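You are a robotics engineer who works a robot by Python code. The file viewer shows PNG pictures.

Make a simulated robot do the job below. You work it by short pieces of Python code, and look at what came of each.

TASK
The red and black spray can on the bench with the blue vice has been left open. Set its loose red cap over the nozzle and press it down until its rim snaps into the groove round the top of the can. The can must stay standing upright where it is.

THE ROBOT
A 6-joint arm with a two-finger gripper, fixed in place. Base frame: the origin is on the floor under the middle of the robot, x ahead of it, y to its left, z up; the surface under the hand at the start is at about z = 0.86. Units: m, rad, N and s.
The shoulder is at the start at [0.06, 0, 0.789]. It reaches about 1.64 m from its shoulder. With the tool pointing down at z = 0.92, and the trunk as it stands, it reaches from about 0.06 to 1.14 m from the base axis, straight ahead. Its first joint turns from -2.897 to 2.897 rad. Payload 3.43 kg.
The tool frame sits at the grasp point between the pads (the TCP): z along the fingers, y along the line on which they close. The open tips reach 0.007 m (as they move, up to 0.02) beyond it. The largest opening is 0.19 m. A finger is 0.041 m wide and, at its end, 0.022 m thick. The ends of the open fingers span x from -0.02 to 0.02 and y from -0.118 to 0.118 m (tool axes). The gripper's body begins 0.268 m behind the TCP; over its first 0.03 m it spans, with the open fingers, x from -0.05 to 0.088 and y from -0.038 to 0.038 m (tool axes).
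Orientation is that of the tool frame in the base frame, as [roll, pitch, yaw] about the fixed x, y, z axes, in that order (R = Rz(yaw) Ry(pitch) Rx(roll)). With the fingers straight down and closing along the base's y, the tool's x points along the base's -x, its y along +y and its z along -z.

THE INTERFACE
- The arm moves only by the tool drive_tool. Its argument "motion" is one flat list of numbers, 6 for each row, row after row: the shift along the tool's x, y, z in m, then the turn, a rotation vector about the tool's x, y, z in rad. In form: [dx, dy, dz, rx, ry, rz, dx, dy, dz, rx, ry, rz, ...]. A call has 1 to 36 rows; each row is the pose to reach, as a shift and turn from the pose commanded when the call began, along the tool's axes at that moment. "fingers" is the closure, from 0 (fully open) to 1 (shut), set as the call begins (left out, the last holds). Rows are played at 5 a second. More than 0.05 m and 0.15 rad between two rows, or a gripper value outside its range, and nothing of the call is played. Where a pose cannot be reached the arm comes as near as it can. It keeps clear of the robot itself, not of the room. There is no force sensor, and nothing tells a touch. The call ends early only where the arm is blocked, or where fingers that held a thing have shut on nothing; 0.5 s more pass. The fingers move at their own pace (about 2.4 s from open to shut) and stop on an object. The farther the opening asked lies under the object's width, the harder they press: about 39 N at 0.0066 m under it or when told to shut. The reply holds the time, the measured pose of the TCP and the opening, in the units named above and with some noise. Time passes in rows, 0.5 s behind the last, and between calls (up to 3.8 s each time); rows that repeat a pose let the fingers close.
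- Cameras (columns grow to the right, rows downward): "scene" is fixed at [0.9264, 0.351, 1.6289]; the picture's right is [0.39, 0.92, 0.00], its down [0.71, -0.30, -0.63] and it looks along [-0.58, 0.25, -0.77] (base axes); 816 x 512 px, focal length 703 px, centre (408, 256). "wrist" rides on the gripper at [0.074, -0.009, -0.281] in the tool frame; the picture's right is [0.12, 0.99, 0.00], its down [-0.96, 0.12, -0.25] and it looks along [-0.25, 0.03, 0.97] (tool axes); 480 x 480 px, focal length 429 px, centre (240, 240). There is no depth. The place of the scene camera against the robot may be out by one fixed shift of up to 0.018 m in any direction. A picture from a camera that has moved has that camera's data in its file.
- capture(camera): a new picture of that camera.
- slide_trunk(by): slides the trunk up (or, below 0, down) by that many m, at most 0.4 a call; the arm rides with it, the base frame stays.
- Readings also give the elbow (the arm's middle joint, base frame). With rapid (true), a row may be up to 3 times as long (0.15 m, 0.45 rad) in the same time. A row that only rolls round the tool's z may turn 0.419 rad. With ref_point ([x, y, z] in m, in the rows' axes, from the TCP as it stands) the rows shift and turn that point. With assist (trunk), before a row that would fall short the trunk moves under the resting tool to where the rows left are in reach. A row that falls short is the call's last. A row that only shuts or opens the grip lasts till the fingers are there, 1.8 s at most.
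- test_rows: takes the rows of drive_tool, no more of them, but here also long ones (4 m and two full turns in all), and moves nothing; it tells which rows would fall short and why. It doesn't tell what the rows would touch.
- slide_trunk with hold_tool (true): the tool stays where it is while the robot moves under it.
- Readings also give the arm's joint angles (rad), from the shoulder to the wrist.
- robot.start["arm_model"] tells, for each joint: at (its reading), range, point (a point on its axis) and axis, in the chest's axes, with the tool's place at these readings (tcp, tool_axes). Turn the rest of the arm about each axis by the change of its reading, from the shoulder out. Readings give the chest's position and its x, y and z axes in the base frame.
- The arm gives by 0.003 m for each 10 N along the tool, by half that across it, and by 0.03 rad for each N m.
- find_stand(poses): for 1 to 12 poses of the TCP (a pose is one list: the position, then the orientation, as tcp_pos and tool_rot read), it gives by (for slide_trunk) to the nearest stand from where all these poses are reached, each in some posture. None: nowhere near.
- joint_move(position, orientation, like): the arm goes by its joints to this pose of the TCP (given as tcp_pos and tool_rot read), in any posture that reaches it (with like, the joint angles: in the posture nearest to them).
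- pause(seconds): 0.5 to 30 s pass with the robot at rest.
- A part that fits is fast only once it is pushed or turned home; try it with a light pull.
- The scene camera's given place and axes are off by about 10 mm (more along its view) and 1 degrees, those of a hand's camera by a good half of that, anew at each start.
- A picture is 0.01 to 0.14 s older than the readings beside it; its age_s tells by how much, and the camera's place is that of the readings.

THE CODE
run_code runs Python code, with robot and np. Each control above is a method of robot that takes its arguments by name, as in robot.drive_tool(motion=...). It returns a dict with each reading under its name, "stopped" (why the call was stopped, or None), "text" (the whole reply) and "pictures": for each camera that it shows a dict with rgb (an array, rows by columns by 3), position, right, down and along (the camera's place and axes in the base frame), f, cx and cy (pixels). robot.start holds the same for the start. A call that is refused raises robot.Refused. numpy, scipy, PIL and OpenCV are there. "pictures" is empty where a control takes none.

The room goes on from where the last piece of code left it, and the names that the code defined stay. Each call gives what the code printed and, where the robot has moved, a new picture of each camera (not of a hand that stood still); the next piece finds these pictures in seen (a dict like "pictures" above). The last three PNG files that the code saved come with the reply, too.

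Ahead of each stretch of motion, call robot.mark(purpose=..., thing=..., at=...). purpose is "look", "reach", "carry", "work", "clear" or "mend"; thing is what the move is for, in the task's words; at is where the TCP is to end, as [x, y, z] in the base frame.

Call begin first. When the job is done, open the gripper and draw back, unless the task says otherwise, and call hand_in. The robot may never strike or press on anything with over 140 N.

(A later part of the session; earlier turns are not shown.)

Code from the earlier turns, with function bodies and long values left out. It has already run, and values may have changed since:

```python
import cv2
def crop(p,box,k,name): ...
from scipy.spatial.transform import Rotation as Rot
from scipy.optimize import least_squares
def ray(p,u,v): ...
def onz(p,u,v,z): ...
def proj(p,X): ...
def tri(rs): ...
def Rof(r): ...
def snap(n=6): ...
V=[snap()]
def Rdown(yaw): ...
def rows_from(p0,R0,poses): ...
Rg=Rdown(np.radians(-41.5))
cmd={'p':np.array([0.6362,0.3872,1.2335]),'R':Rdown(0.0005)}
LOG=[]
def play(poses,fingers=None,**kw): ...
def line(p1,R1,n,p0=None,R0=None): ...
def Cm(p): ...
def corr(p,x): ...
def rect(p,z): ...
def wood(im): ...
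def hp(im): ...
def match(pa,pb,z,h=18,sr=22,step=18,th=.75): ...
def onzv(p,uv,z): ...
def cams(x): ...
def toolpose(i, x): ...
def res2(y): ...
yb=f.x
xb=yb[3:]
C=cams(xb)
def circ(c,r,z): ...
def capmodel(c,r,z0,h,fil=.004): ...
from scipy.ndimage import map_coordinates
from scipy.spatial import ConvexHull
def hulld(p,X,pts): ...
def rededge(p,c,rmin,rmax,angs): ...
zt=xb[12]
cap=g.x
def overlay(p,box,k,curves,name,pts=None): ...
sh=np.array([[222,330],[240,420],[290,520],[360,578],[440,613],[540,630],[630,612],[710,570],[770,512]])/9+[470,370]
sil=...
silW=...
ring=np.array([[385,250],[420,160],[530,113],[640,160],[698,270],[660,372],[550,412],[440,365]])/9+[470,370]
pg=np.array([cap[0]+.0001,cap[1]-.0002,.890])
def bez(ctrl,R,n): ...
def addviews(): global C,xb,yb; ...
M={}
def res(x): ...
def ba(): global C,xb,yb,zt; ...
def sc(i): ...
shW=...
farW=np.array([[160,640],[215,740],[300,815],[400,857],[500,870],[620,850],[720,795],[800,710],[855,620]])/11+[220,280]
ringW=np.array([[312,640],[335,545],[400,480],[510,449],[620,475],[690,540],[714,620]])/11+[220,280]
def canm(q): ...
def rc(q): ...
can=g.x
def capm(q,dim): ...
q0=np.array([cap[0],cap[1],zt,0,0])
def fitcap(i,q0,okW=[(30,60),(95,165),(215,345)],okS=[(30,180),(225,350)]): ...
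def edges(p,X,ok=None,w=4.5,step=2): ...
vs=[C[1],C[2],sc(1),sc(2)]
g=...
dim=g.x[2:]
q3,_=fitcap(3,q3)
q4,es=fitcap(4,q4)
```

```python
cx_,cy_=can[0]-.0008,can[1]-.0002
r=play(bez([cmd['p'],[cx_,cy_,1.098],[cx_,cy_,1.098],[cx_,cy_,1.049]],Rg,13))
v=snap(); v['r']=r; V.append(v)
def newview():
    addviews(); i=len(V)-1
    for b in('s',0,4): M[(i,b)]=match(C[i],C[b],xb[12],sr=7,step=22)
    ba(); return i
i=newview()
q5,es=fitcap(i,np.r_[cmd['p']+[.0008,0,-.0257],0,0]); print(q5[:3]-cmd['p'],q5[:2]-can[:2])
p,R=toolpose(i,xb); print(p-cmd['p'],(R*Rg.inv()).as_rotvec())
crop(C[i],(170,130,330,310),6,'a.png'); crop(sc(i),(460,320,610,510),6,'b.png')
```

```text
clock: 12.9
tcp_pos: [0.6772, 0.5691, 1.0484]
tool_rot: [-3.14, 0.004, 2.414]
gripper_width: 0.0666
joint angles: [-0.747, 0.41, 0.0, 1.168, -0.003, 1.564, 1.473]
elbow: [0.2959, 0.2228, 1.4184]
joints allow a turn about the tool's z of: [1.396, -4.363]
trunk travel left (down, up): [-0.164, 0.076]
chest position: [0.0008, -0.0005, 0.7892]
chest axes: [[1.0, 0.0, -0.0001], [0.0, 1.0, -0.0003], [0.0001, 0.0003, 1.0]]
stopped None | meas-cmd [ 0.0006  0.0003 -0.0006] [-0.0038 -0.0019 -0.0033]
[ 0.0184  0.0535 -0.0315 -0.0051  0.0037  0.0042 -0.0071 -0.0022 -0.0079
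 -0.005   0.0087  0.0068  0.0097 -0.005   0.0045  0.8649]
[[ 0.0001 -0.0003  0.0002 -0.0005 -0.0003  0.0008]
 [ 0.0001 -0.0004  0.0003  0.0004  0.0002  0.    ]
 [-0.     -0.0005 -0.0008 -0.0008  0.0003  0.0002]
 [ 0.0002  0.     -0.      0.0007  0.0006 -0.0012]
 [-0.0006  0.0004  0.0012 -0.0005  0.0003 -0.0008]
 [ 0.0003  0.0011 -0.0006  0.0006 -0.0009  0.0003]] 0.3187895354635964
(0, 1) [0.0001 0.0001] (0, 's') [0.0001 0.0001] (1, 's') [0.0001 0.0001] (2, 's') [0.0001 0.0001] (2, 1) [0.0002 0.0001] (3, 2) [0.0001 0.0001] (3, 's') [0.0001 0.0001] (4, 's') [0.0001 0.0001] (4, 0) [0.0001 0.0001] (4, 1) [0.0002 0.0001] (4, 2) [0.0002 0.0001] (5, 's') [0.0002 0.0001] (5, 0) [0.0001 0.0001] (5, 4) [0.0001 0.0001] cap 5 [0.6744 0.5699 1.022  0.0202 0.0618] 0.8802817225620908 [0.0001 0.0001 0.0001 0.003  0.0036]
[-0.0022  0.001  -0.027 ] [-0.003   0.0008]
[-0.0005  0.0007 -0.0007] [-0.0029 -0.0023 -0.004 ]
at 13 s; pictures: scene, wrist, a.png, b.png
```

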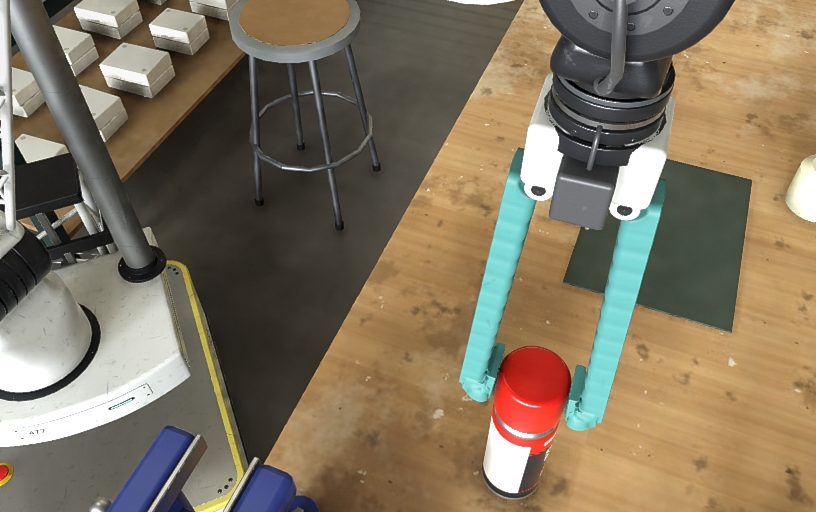

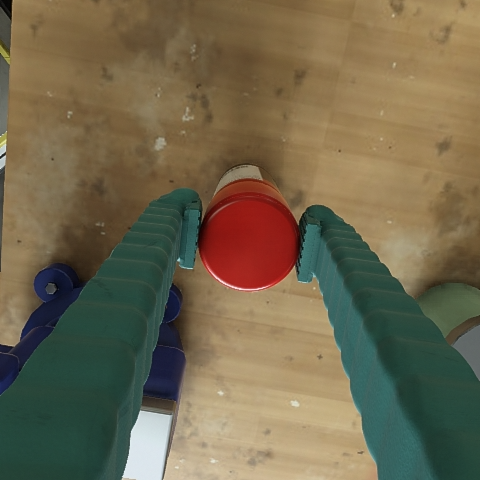

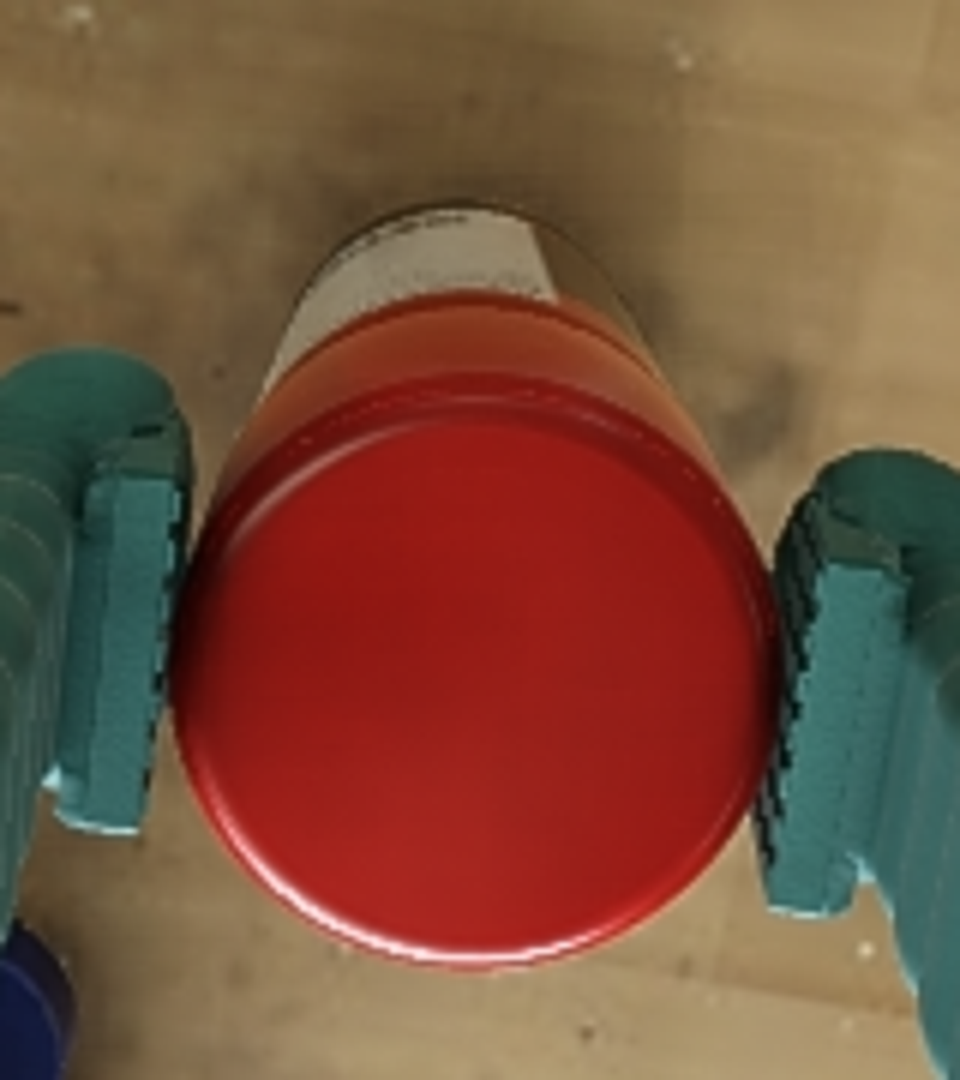

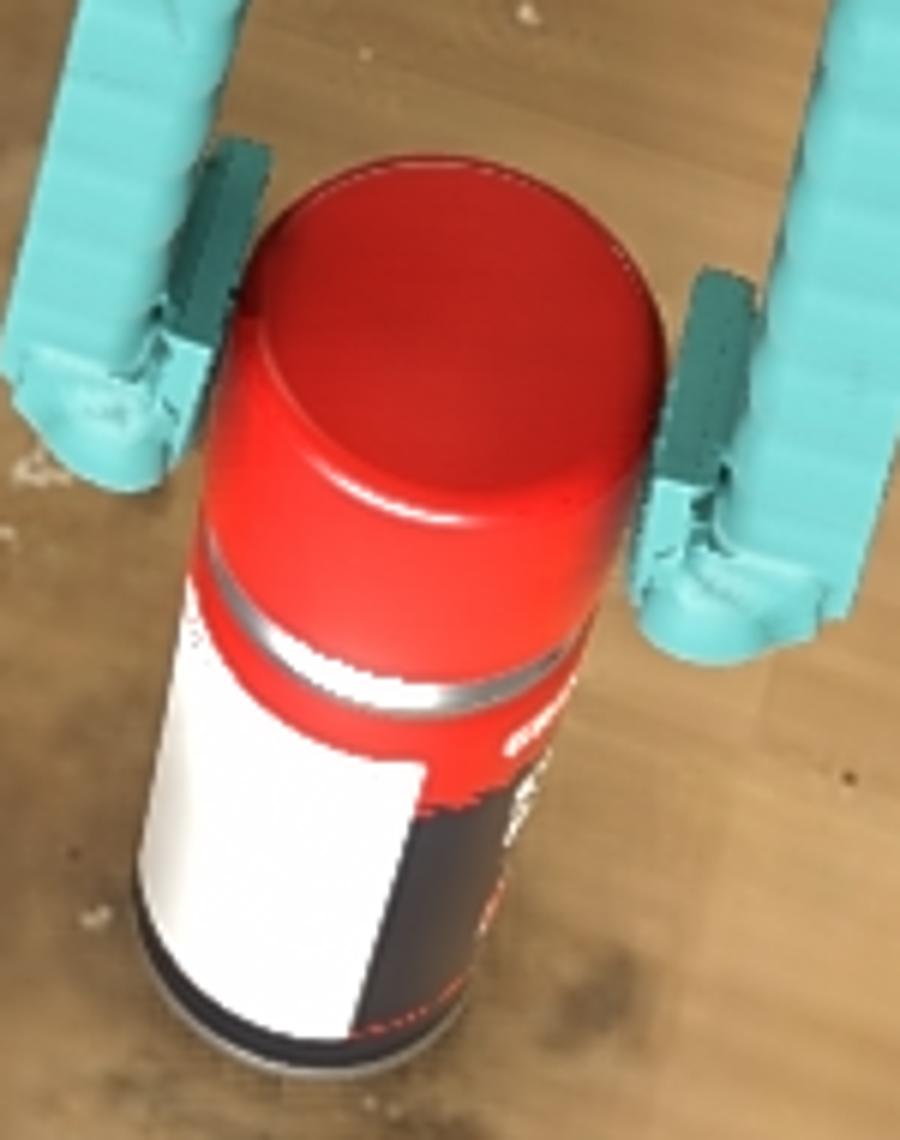

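```python
can=least_squares(rc,can,x_scale=.01).x; print(can)
q4,_=fitcap(4,q4)
def carry(X,a,b): return C[b]['position']+Cm(C[b])@Cm(C[a]).T@(X-C[a]['position'])
q5=np.r_[carry(q4[:3],4,5),0,0]; print(q5,q5[:2]-can[:2],q5[2]-zt-can[3])
q3,_=fitcap(3,q3); print(carry(q3[:3],3,5)[:2]-can[:2])
overlay(C[5],(180,150,320,300),7,[capm(q5,dim)[:240],circ(can,can[2],zt+.002)],'a.png')
overlay(sc(5),(475,335,585,505),7,[capm(q5,dim)[:240],circ(can,can[6],zt+can[3]),circ(can,can[2],zt+.002)],'b.png')
```

```text
[0.6771 0.5691 0.0324 0.1457 0.0166 0.1651 0.0311]
cap 4 [0.5746 0.618  1.0717 0.0072 0.0208] 0.8080547325351746 [0.0001 0.0001 0.0001 0.0022 0.0033]
[0.6759 0.5694 1.0221 0.     0.    ] [-0.0012  0.0002] 0.011542242744508324
cap 3 [ 0.4609  0.6736  0.865  -0.0038 -0.0083] 0.5866106069543913 [0.0001 0.0001 0.0001 0.0019 0.0022]
[-0.0007  0.0002]
at 13 s; pictures: a.png, b.png
```

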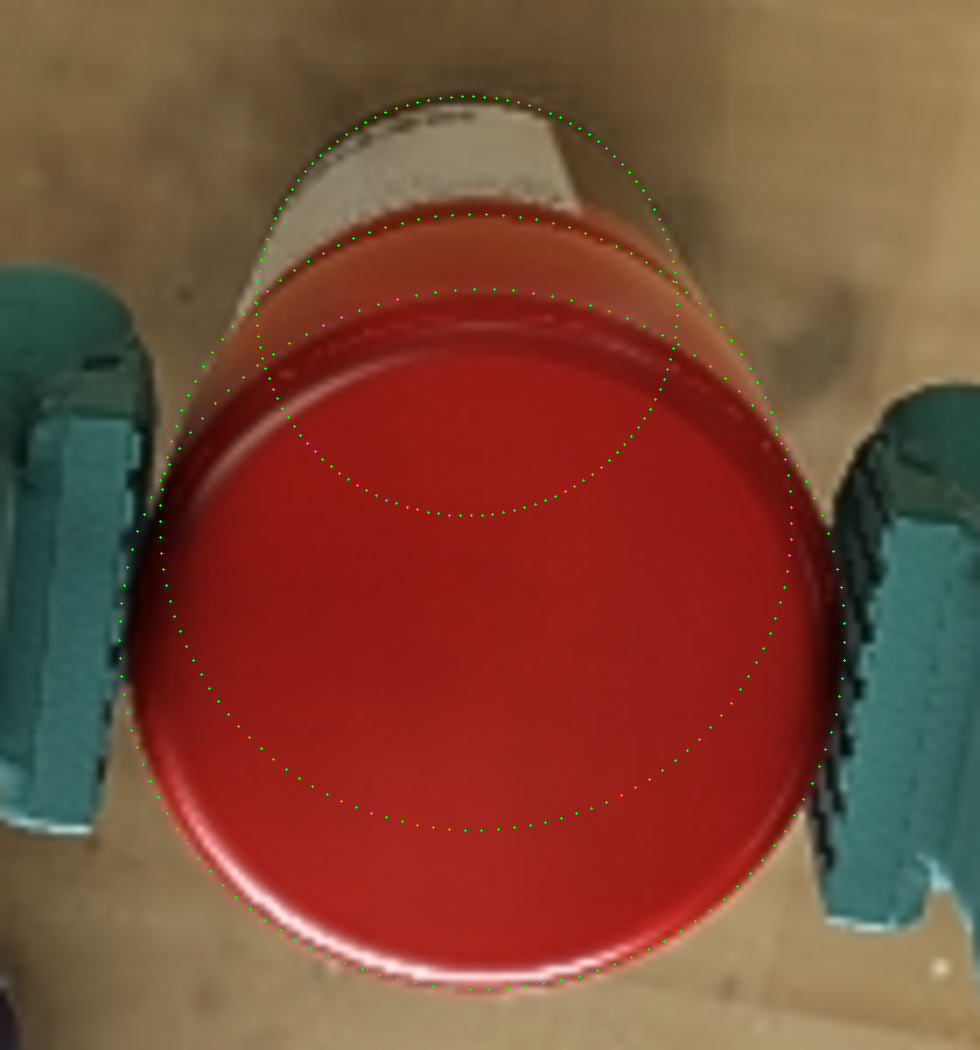

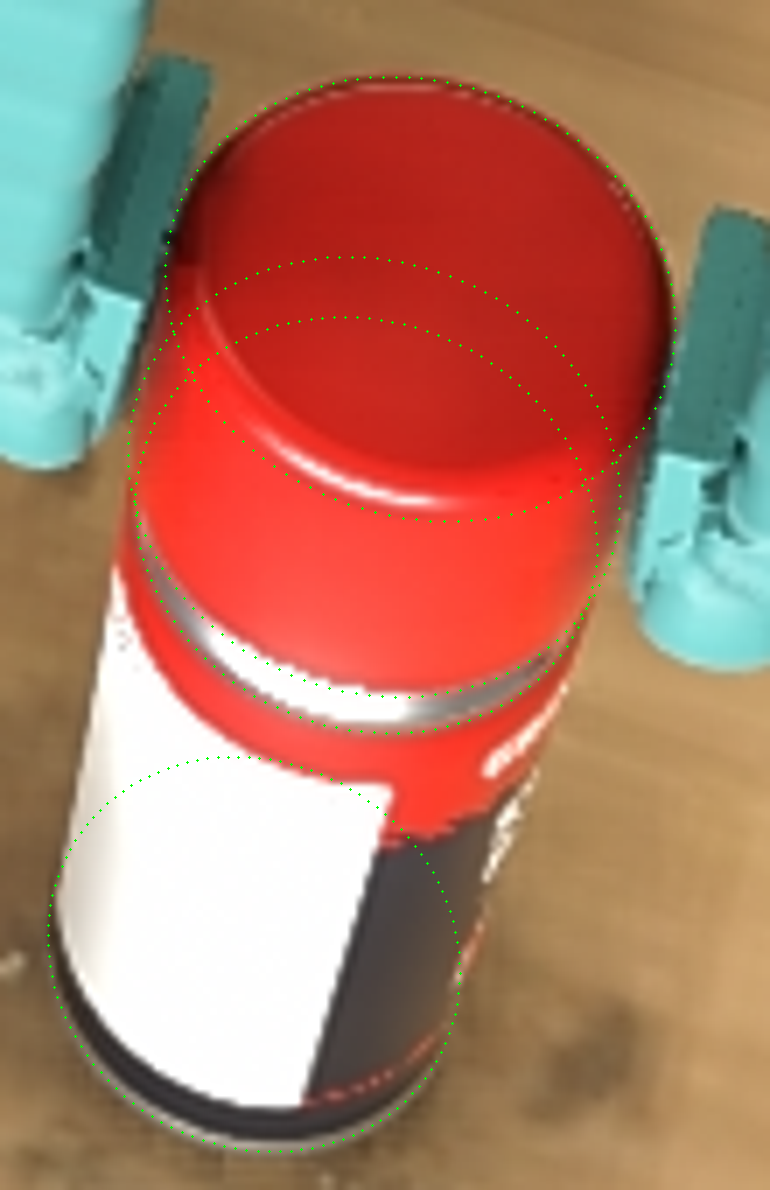

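```python
cx_+=.0009; cy_-=.0002
robot.mark(purpose='work',thing='red cap',at=[float(cx_),float(cy_),1.025])
r=play([(np.array([cx_,cy_,z]),Rg) for z in(1.046,1.042,1.039,1.036,1.033,1.030,1.027,1.025)])
v=snap(); v['r']=r; V.append(v)
def status():
    i=newview(); print()
    p,R=toolpose(i,xb); print('tool-cmd',p-cmd['p'],(R*Rg.inv()).as_rotvec())
    q=np.r_[carry(q4[:3],4,i),0,0]; print('rigid cap: off axis',q[:2]-can[:2],'rim over shoulder',q[2]-zt-can[3])
    overlay(C[i],(180,150,320,300),7,[capm(q,dim)[:240],circ(can,can[2],zt+.002)],'a.png')
    overlay(sc(i),(475,335,585,505),7,[capm(q,dim)[:240],circ(can,can[2],zt+.002)],'b.png')
    crop(sc(i),(460,320,610,510),6,'c.png')
status()
```

```text
clock: 14.7
tcp_pos: [0.6768, 0.5684, 1.0356]
tool_rot: [3.14, 0.004, 2.413]
gripper_width: 0.0666
joint angles: [-0.745, 0.41, 0.0, 1.192, -0.003, 1.539, 1.473]
elbow: [0.2991, 0.219, 1.4231]
joints allow a turn about the tool's z of: [1.396, -4.363]
trunk travel left (down, up): [-0.164, 0.076]
chest position: [0.0003, -0.0009, 0.7896]
chest axes: [[1.0, 0.0, 0.0007], [0.0, 1.0, 0.0003], [-0.0007, -0.0003, 1.0]]
stopped None | meas-cmd [-0.0007 -0.0002  0.0106] [-0.0015 -0.004  -0.0043]
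[ 0.0184  0.0535 -0.0316 -0.0051  0.0038  0.0041 -0.007  -0.0021 -0.0081
 -0.0048  0.0088  0.0069  0.0098 -0.0053  0.0042  0.8648]
[[ 0.0001 -0.0003  0.0005 -0.0007 -0.0001  0.0007]
 [ 0.0001 -0.0004  0.0004  0.0003  0.0002 -0.0001]
 [ 0.     -0.0005 -0.0007 -0.0009  0.0003  0.0001]
 [ 0.0002 -0.      0.0001  0.0006  0.0007 -0.0012]
 [-0.0005  0.0004  0.0014 -0.0006  0.0003 -0.0009]
 [ 0.0004  0.001  -0.0004  0.0005 -0.0009  0.0002]
 [-0.0003  0.0001 -0.001   0.0005 -0.0005  0.0003]] 0.3496751551540689
(0, 1) [0.0001 0.0001] (0, 's') [0.0001 0.0001] (1, 's') [0.0001 0.0001] (2, 's') [0.0001 0.0001] (2, 1) [0.0002 0.0001] (3, 2) [0.0001 0.0001] (3, 's') [0.0001 0.0001] (4, 's') [0.0001 0.0001] (4, 0) [0.0001 0.0001] (4, 1) [0.0002 0.0001] (4, 2) [0.0002 0.0001] (5, 's') [0.0002 0.0001] (5, 0) [0.0001 0.0001] (5, 4) [0.0001 0.0001] (6, 's') [0.0001 0.0001] (6, 0) [0.0003 0.0002] (6, 4) [0.0002 0.0001] 
tool-cmd [-0.0007  0.0008  0.0123] [-0.0013 -0.0032 -0.0036]
rigid cap: off axis [-0.0005  0.0001] rim over shoulder 0.0007208603108252998
at 15 s; pictures: scene, wrist, a.png, b.png, c.png
```

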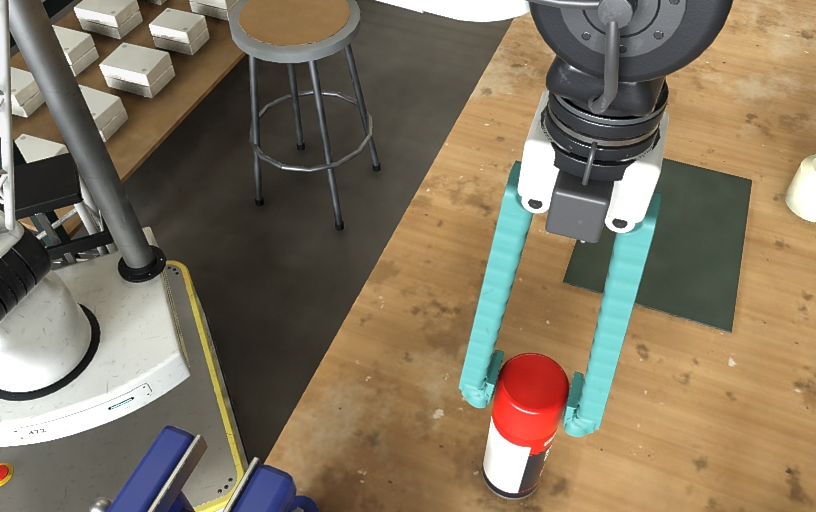

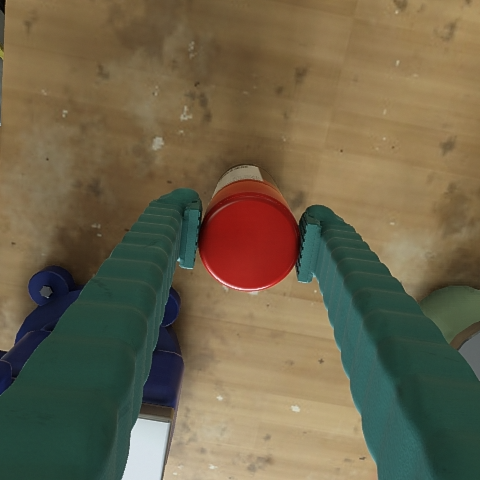

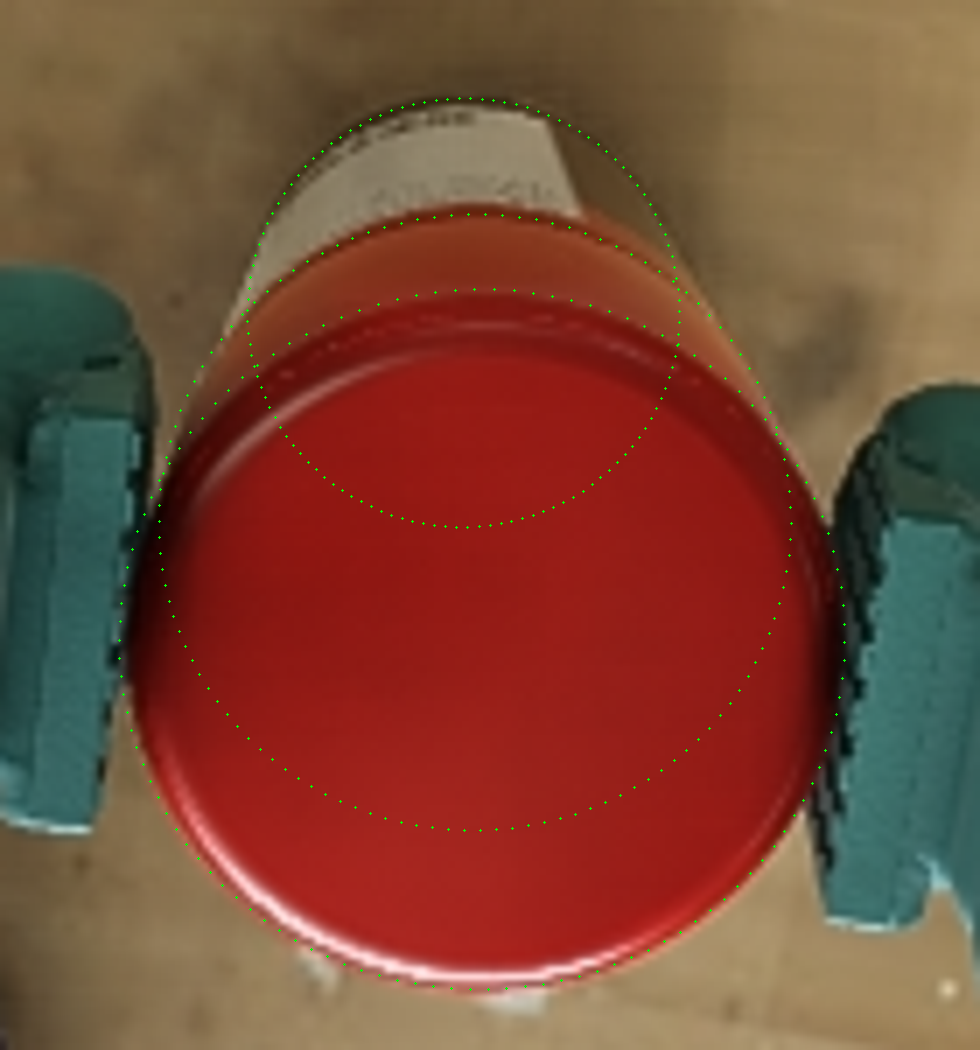

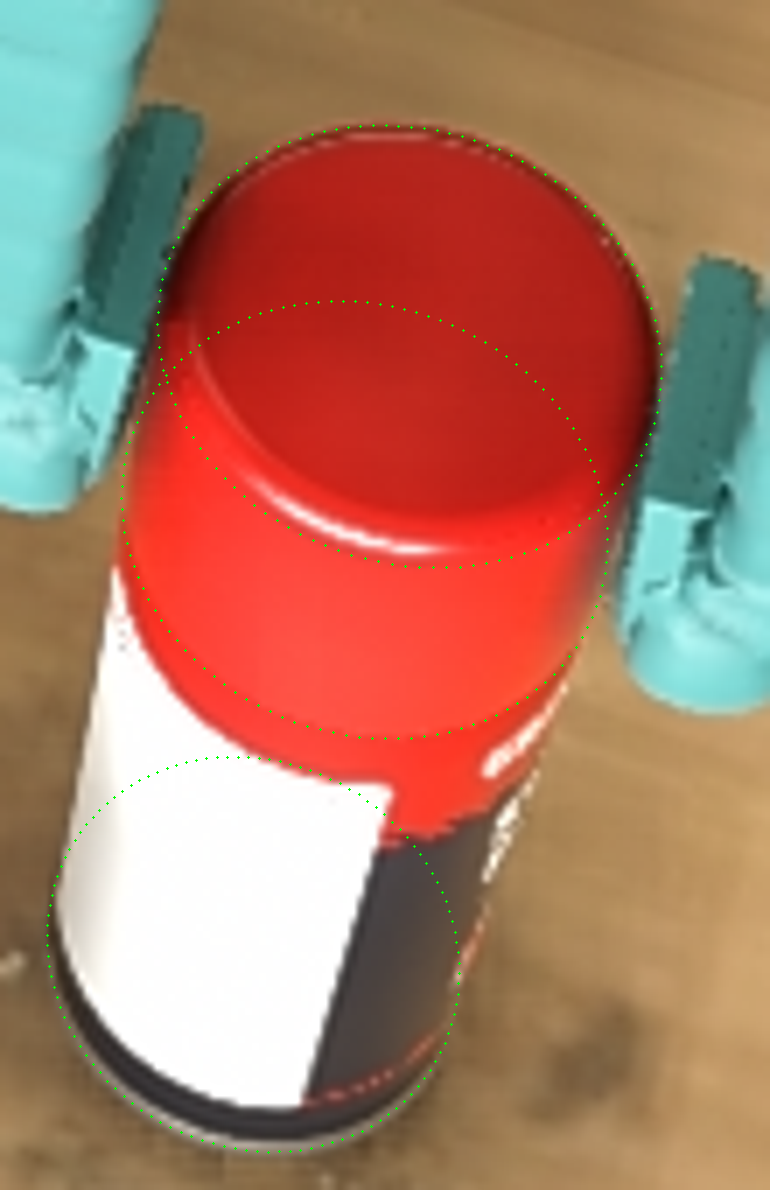

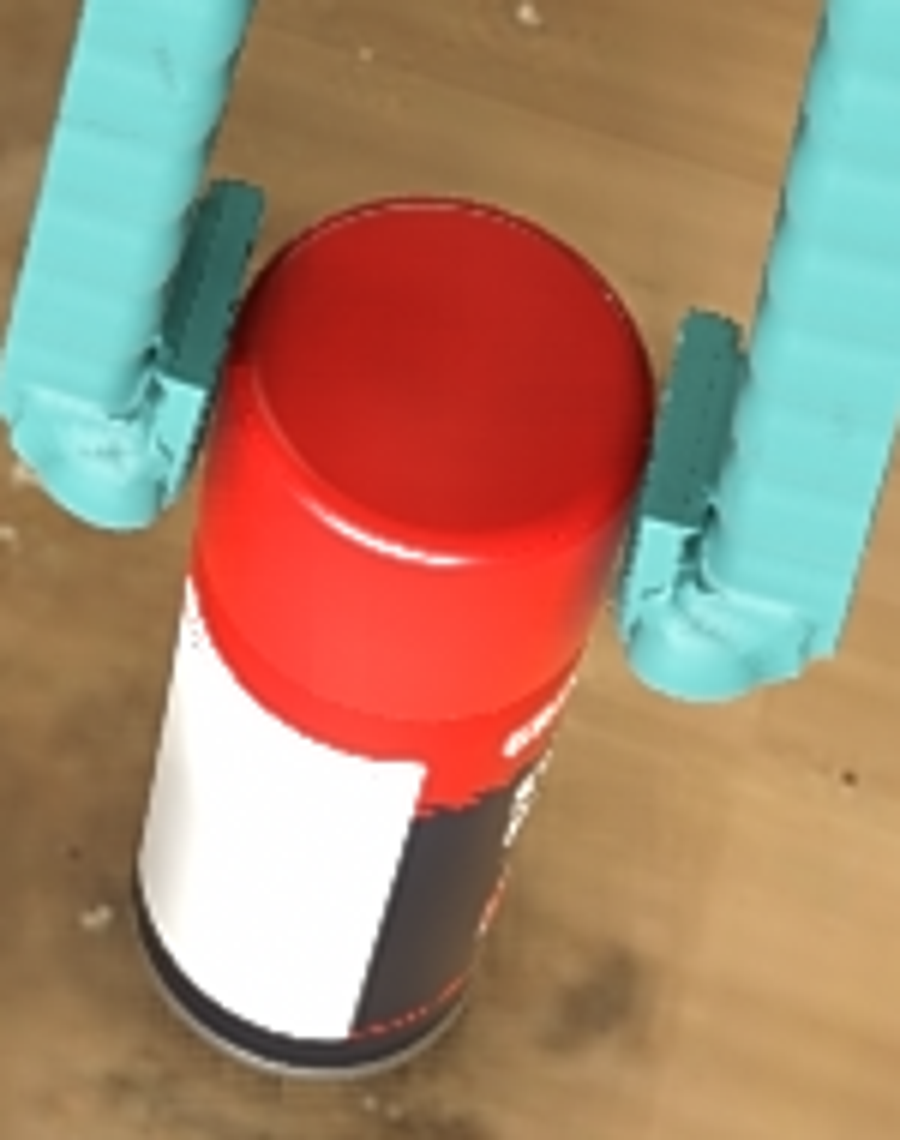

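```python
robot.mark(purpose='work',thing='red cap',at=[float(cx_),float(cy_),1.033])
r=play([(np.array([cx_,cy_,z]),Rg) for z in(1.023,1.021,1.0195)])
v=snap(); v['r']=r; V.append(v)
status()
```

```text
clock: 15.5
tcp_pos: [0.6768, 0.5684, 1.0355]
tool_rot: [3.14, 0.004, 2.413]
gripper_width: 0.0666
joint angles: [-0.745, 0.41, 0.0, 1.192, -0.003, 1.538, 1.471]
elbow: [0.2991, 0.219, 1.4231]
joints allow a turn about the tool's z of: [1.396, -4.363]
trunk travel left (down, up): [-0.164, 0.076]
chest position: [-0.0005, -0.0006, 0.7907]
chest axes: [[1.0, 0.0001, 0.0009], [-0.0001, 1.0, 0.0005], [-0.0009, -0.0005, 1.0]]
stopped None | meas-cmd [-0.0007 -0.0002  0.016 ] [-0.0015 -0.004  -0.0043]
[ 0.0184  0.0535 -0.0317 -0.0051  0.0038  0.0041 -0.0069 -0.0021 -0.0083
 -0.0046  0.0089  0.0072  0.0098 -0.0054  0.004   0.8649]
[[ 0.0001 -0.0003  0.0008 -0.0009  0.      0.0007]
 [ 0.0001 -0.0004  0.0006  0.0002  0.0003 -0.0001]
 [ 0.     -0.0005 -0.0006 -0.001   0.0004  0.0001]
 [ 0.0003  0.      0.0002  0.0006  0.0008 -0.0013]
 [-0.0004  0.0003  0.0016 -0.0007  0.0004 -0.0009]
 [ 0.0005  0.0009 -0.0003  0.0004 -0.0008  0.0002]
 [-0.0003  0.     -0.0009  0.0003 -0.0004  0.0002]
 [-0.0002  0.0002 -0.0009  0.0008 -0.0006  0.0002]] 0.37136517905735594
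(0, 1) [0.0001 0.0001] (0, 's') [0.0001 0.0001] (1, 's') [0.0001 0.0001] (2, 's') [0.0001 0.0001] (2, 1) [0.0002 0.0001] (3, 2) [0.0001 0.0001] (3, 's') [0.0001 0.0001] (4, 's') [0.0001 0.0001] (4, 0) [0.0001 0.0001] (4, 1) [0.0002 0.0002] (4, 2) [0.0002 0.0001] (5, 's') [0.0002 0.0001] (5, 0) [0.0001 0.0001] (5, 4) [0.0001 0.0001] (6, 's') [0.0001 0.0001] (6, 0) [0.0003 0.0002] (6, 4) [0.0002 0.0001] (7, 's') [0.0001 0.0001] (7, 0) [0.0003 0.0002] (7, 4) [0.0002 0.0001] 
tool-cmd [-0.0006  0.0008  0.0176] [-0.0007 -0.0036 -0.0032]
rigid cap: off axis [-0.0005  0.0001] rim over shoulder 0.0006711558050818134
at 16 s; pictures: scene, wrist, a.png, b.png, c.png
```

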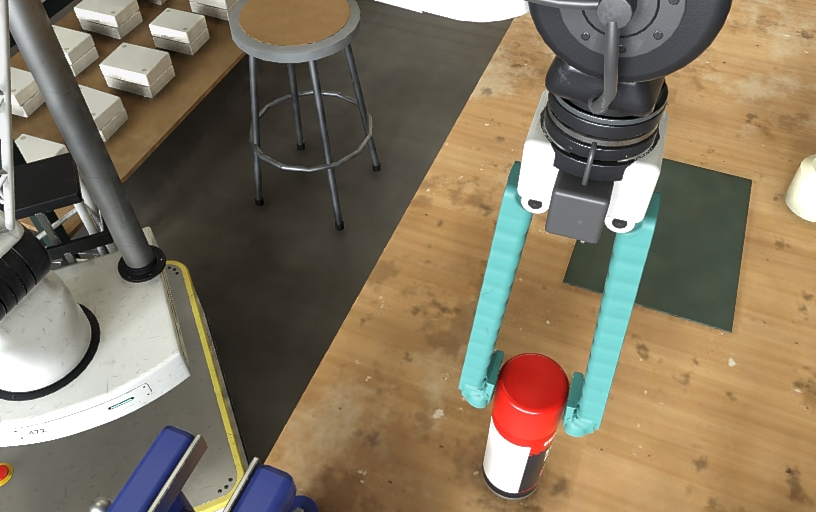

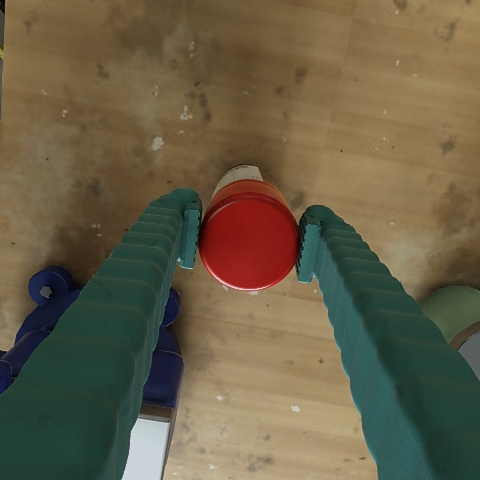

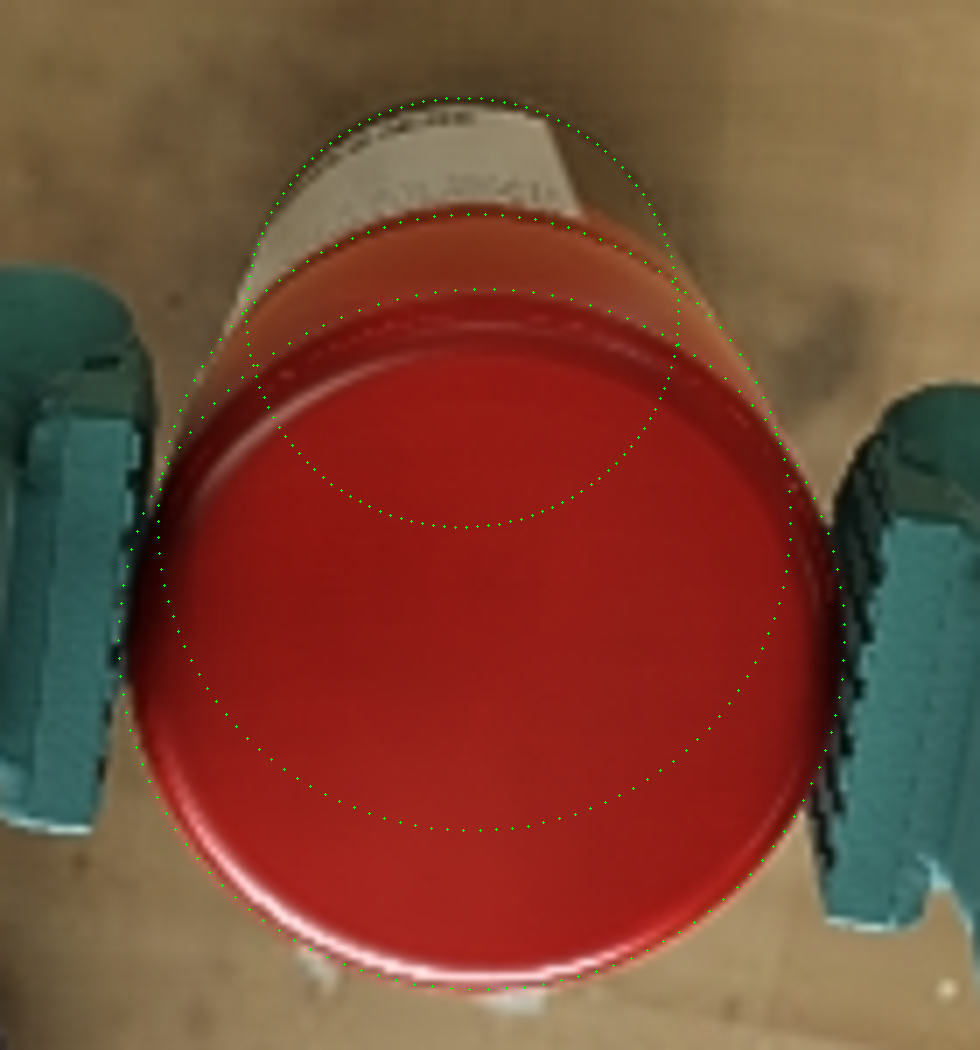

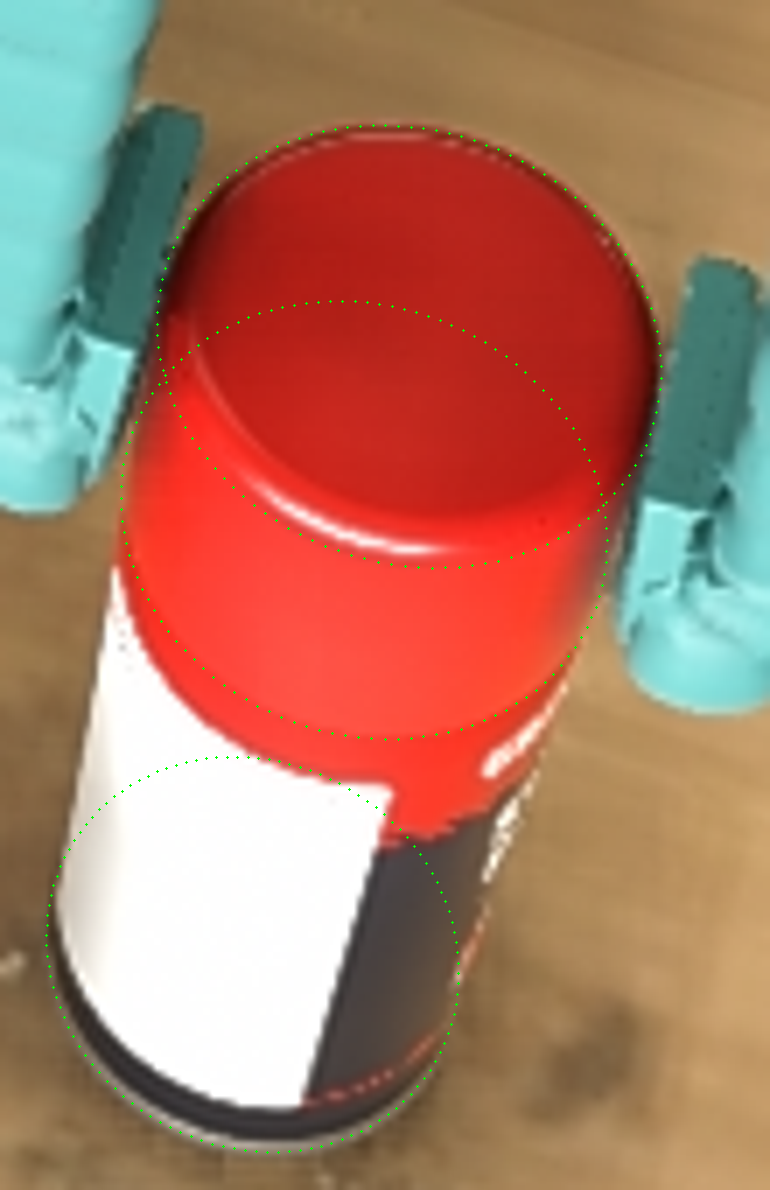

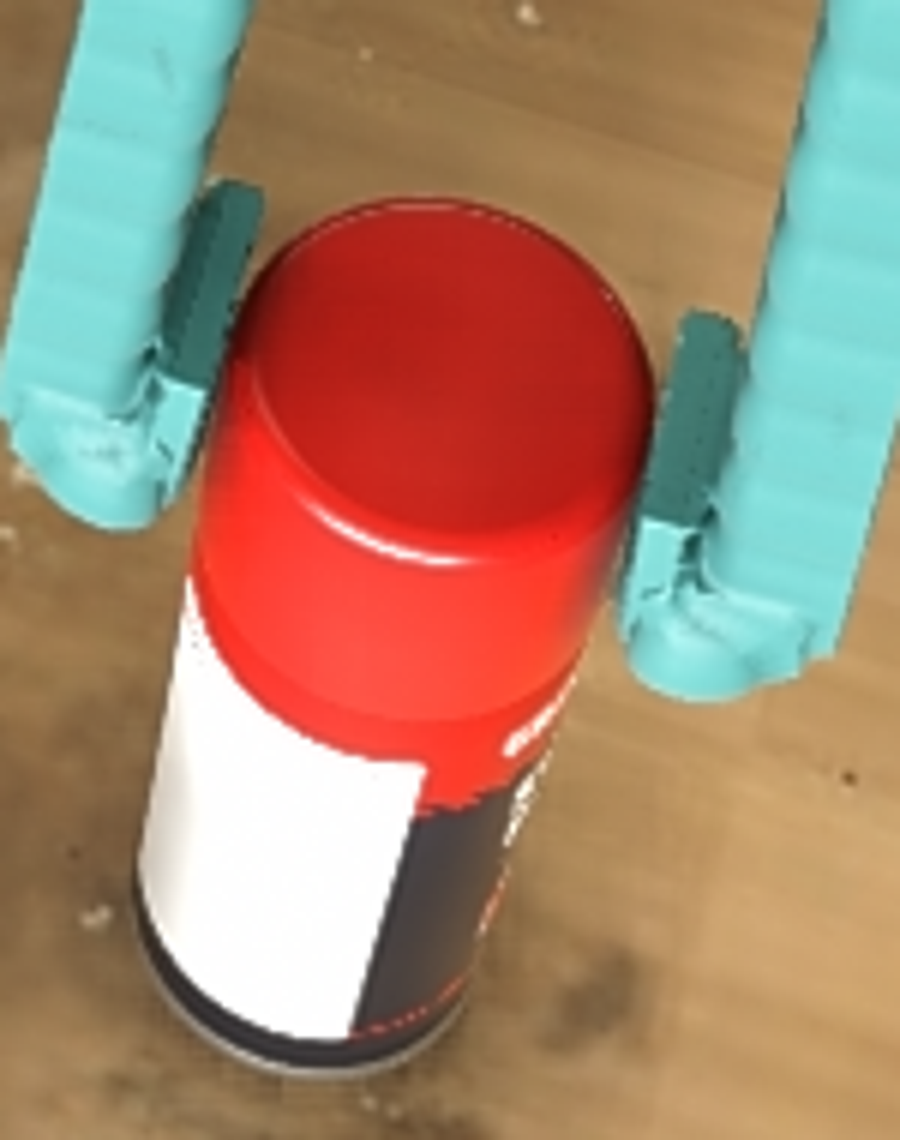

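```python
robot.mark(purpose='work',thing='red cap',at=[float(cx_),float(cy_),1.0425])
r=play([(np.array([cx_,cy_,z]),Rg) for z in(1.025,1.032,1.037,1.040,1.0425)])
v=snap(); v['r']=r; V.append(v)
status()
def shift(a,b,box):
    A=a['rgb'][box[1]:box[3],box[0]:box[2],1].astype(np.float32); B=b['rgb'][...,1].astype(np.float32)
    Wm=np.array([[1,0,box[0]],[0,1,box[1]]],np.float32)
    cc,Wm=cv2.findTransformECC(A,B,Wm,cv2.MOTION_TRANSLATION,(3,100,1e-6),None,1); return Wm[:,2]-box[:2],cc
for n,b in dict(label_top=(518,443,545,462),label_bot=(500,482,528,496),cap_hl=(510,398,545,420),pad=(566,398,590,425)).items(): print(n,shift(V[7]['scene'],V[8]['scene'],b))
for h in(.01,.13,.19): print(h,proj(C['s'],[can[0]+.024,can[1]-.021,zt+h+.001])-proj(C['s'],[can[0]+.024,can[1]-.021,zt+h]))
```

```text
clock: 17.0
tcp_pos: [0.6774, 0.5689, 1.0395]
tool_rot: [-3.141, 0.003, 2.415]
gripper_width: 0.0666
joint angles: [-0.745, 0.412, 0.0, 1.18, -0.003, 1.55, 1.473]
elbow: [0.2999, 0.2214, 1.4208]
joints allow a turn about the tool's z of: [1.396, -4.363]
trunk travel left (down, up): [-0.164, 0.076]
chest position: [-0.0005, -0.0006, 0.7886]
chest axes: [[1.0, -0.0002, -0.0002], [0.0002, 1.0, -0.0004], [0.0002, 0.0004, 1.0]]
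stopped None | meas-cmd [-0.0001  0.0003 -0.003 ] [-0.0024 -0.0019 -0.0023]
[ 0.0184  0.0534 -0.0318 -0.0051  0.0038  0.004  -0.0069 -0.0023 -0.0081
 -0.0047  0.009   0.0073  0.0099 -0.0053  0.0041  0.8649]
[[ 0.     -0.0003  0.0008 -0.0008  0.0002  0.0007]
 [ 0.0001 -0.0004  0.0006  0.0002  0.0003 -0.0001]
 [ 0.     -0.0005 -0.0005 -0.001   0.0004  0.    ]
 [ 0.0003  0.0001  0.0002  0.0005  0.0008 -0.0013]
 [-0.0005  0.0003  0.0016 -0.0007  0.0005 -0.0009]
 [ 0.0004  0.001  -0.0002  0.0004 -0.0007  0.0002]
 [-0.0003  0.0001 -0.0008  0.0004 -0.0004  0.0002]
 [-0.0003  0.0003 -0.0009  0.0008 -0.0005  0.0002]
 [ 0.0003 -0.0003 -0.0002  0.     -0.0005  0.0002]] 0.36206702845898253
(0, 1) [0.0001 0.0001] (0, 's') [0.0001 0.0001] (1, 's') [0.0001 0.0001] (2, 's') [0.0001 0.0001] (2, 1) [0.0002 0.0001] (3, 2) [0.0001 0.0001] (3, 's') [0.0001 0.0001] (4, 's') [0.0001 0.0001] (4, 0) [0.0001 0.0001] (4, 1) [0.0002 0.0002] (4, 2) [0.0002 0.0001] (5, 's') [0.0002 0.0001] (5, 0) [0.0001 0.0001] (5, 4) [0.0001 0.0001] (6, 's') [0.0001 0.0001] (6, 0) [0.0003 0.0002] (6, 4) [0.0002 0.0001] (7, 's') [0.0001 0.0001] (7, 0) [0.0003 0.0002] (7, 4) [0.0002 0.0001] (8, 's') [0.0001 0.0001] (8, 0) [0.0001 0.0001] (8, 4) [0.0001 0.0001] 
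tool-cmd [ 0.0004  0.0013 -0.0024] [-0.0031 -0.0017 -0.0037]
rigid cap: off axis [0.0004 0.0006] rim over shoulder 0.0036983413101002727
label_top (array([ 0.9073, -1.1612]), 0.9980283342201791)
label_bot (array([ 0.5584, -0.8583]), 0.9965010776545686)
cap_hl (array([ 1.2867, -1.3775]), 0.974531663907437)
pad (array([ 1.4943, -1.2856]), 0.985590583536302)
0.01 [ 0.0928 -0.3555]
0.13 [ 0.1205 -0.4616]
0.19 [ 0.1393 -0.5334]
at 17 s; pictures: scene, wrist, a.png, b.png, c.png
```

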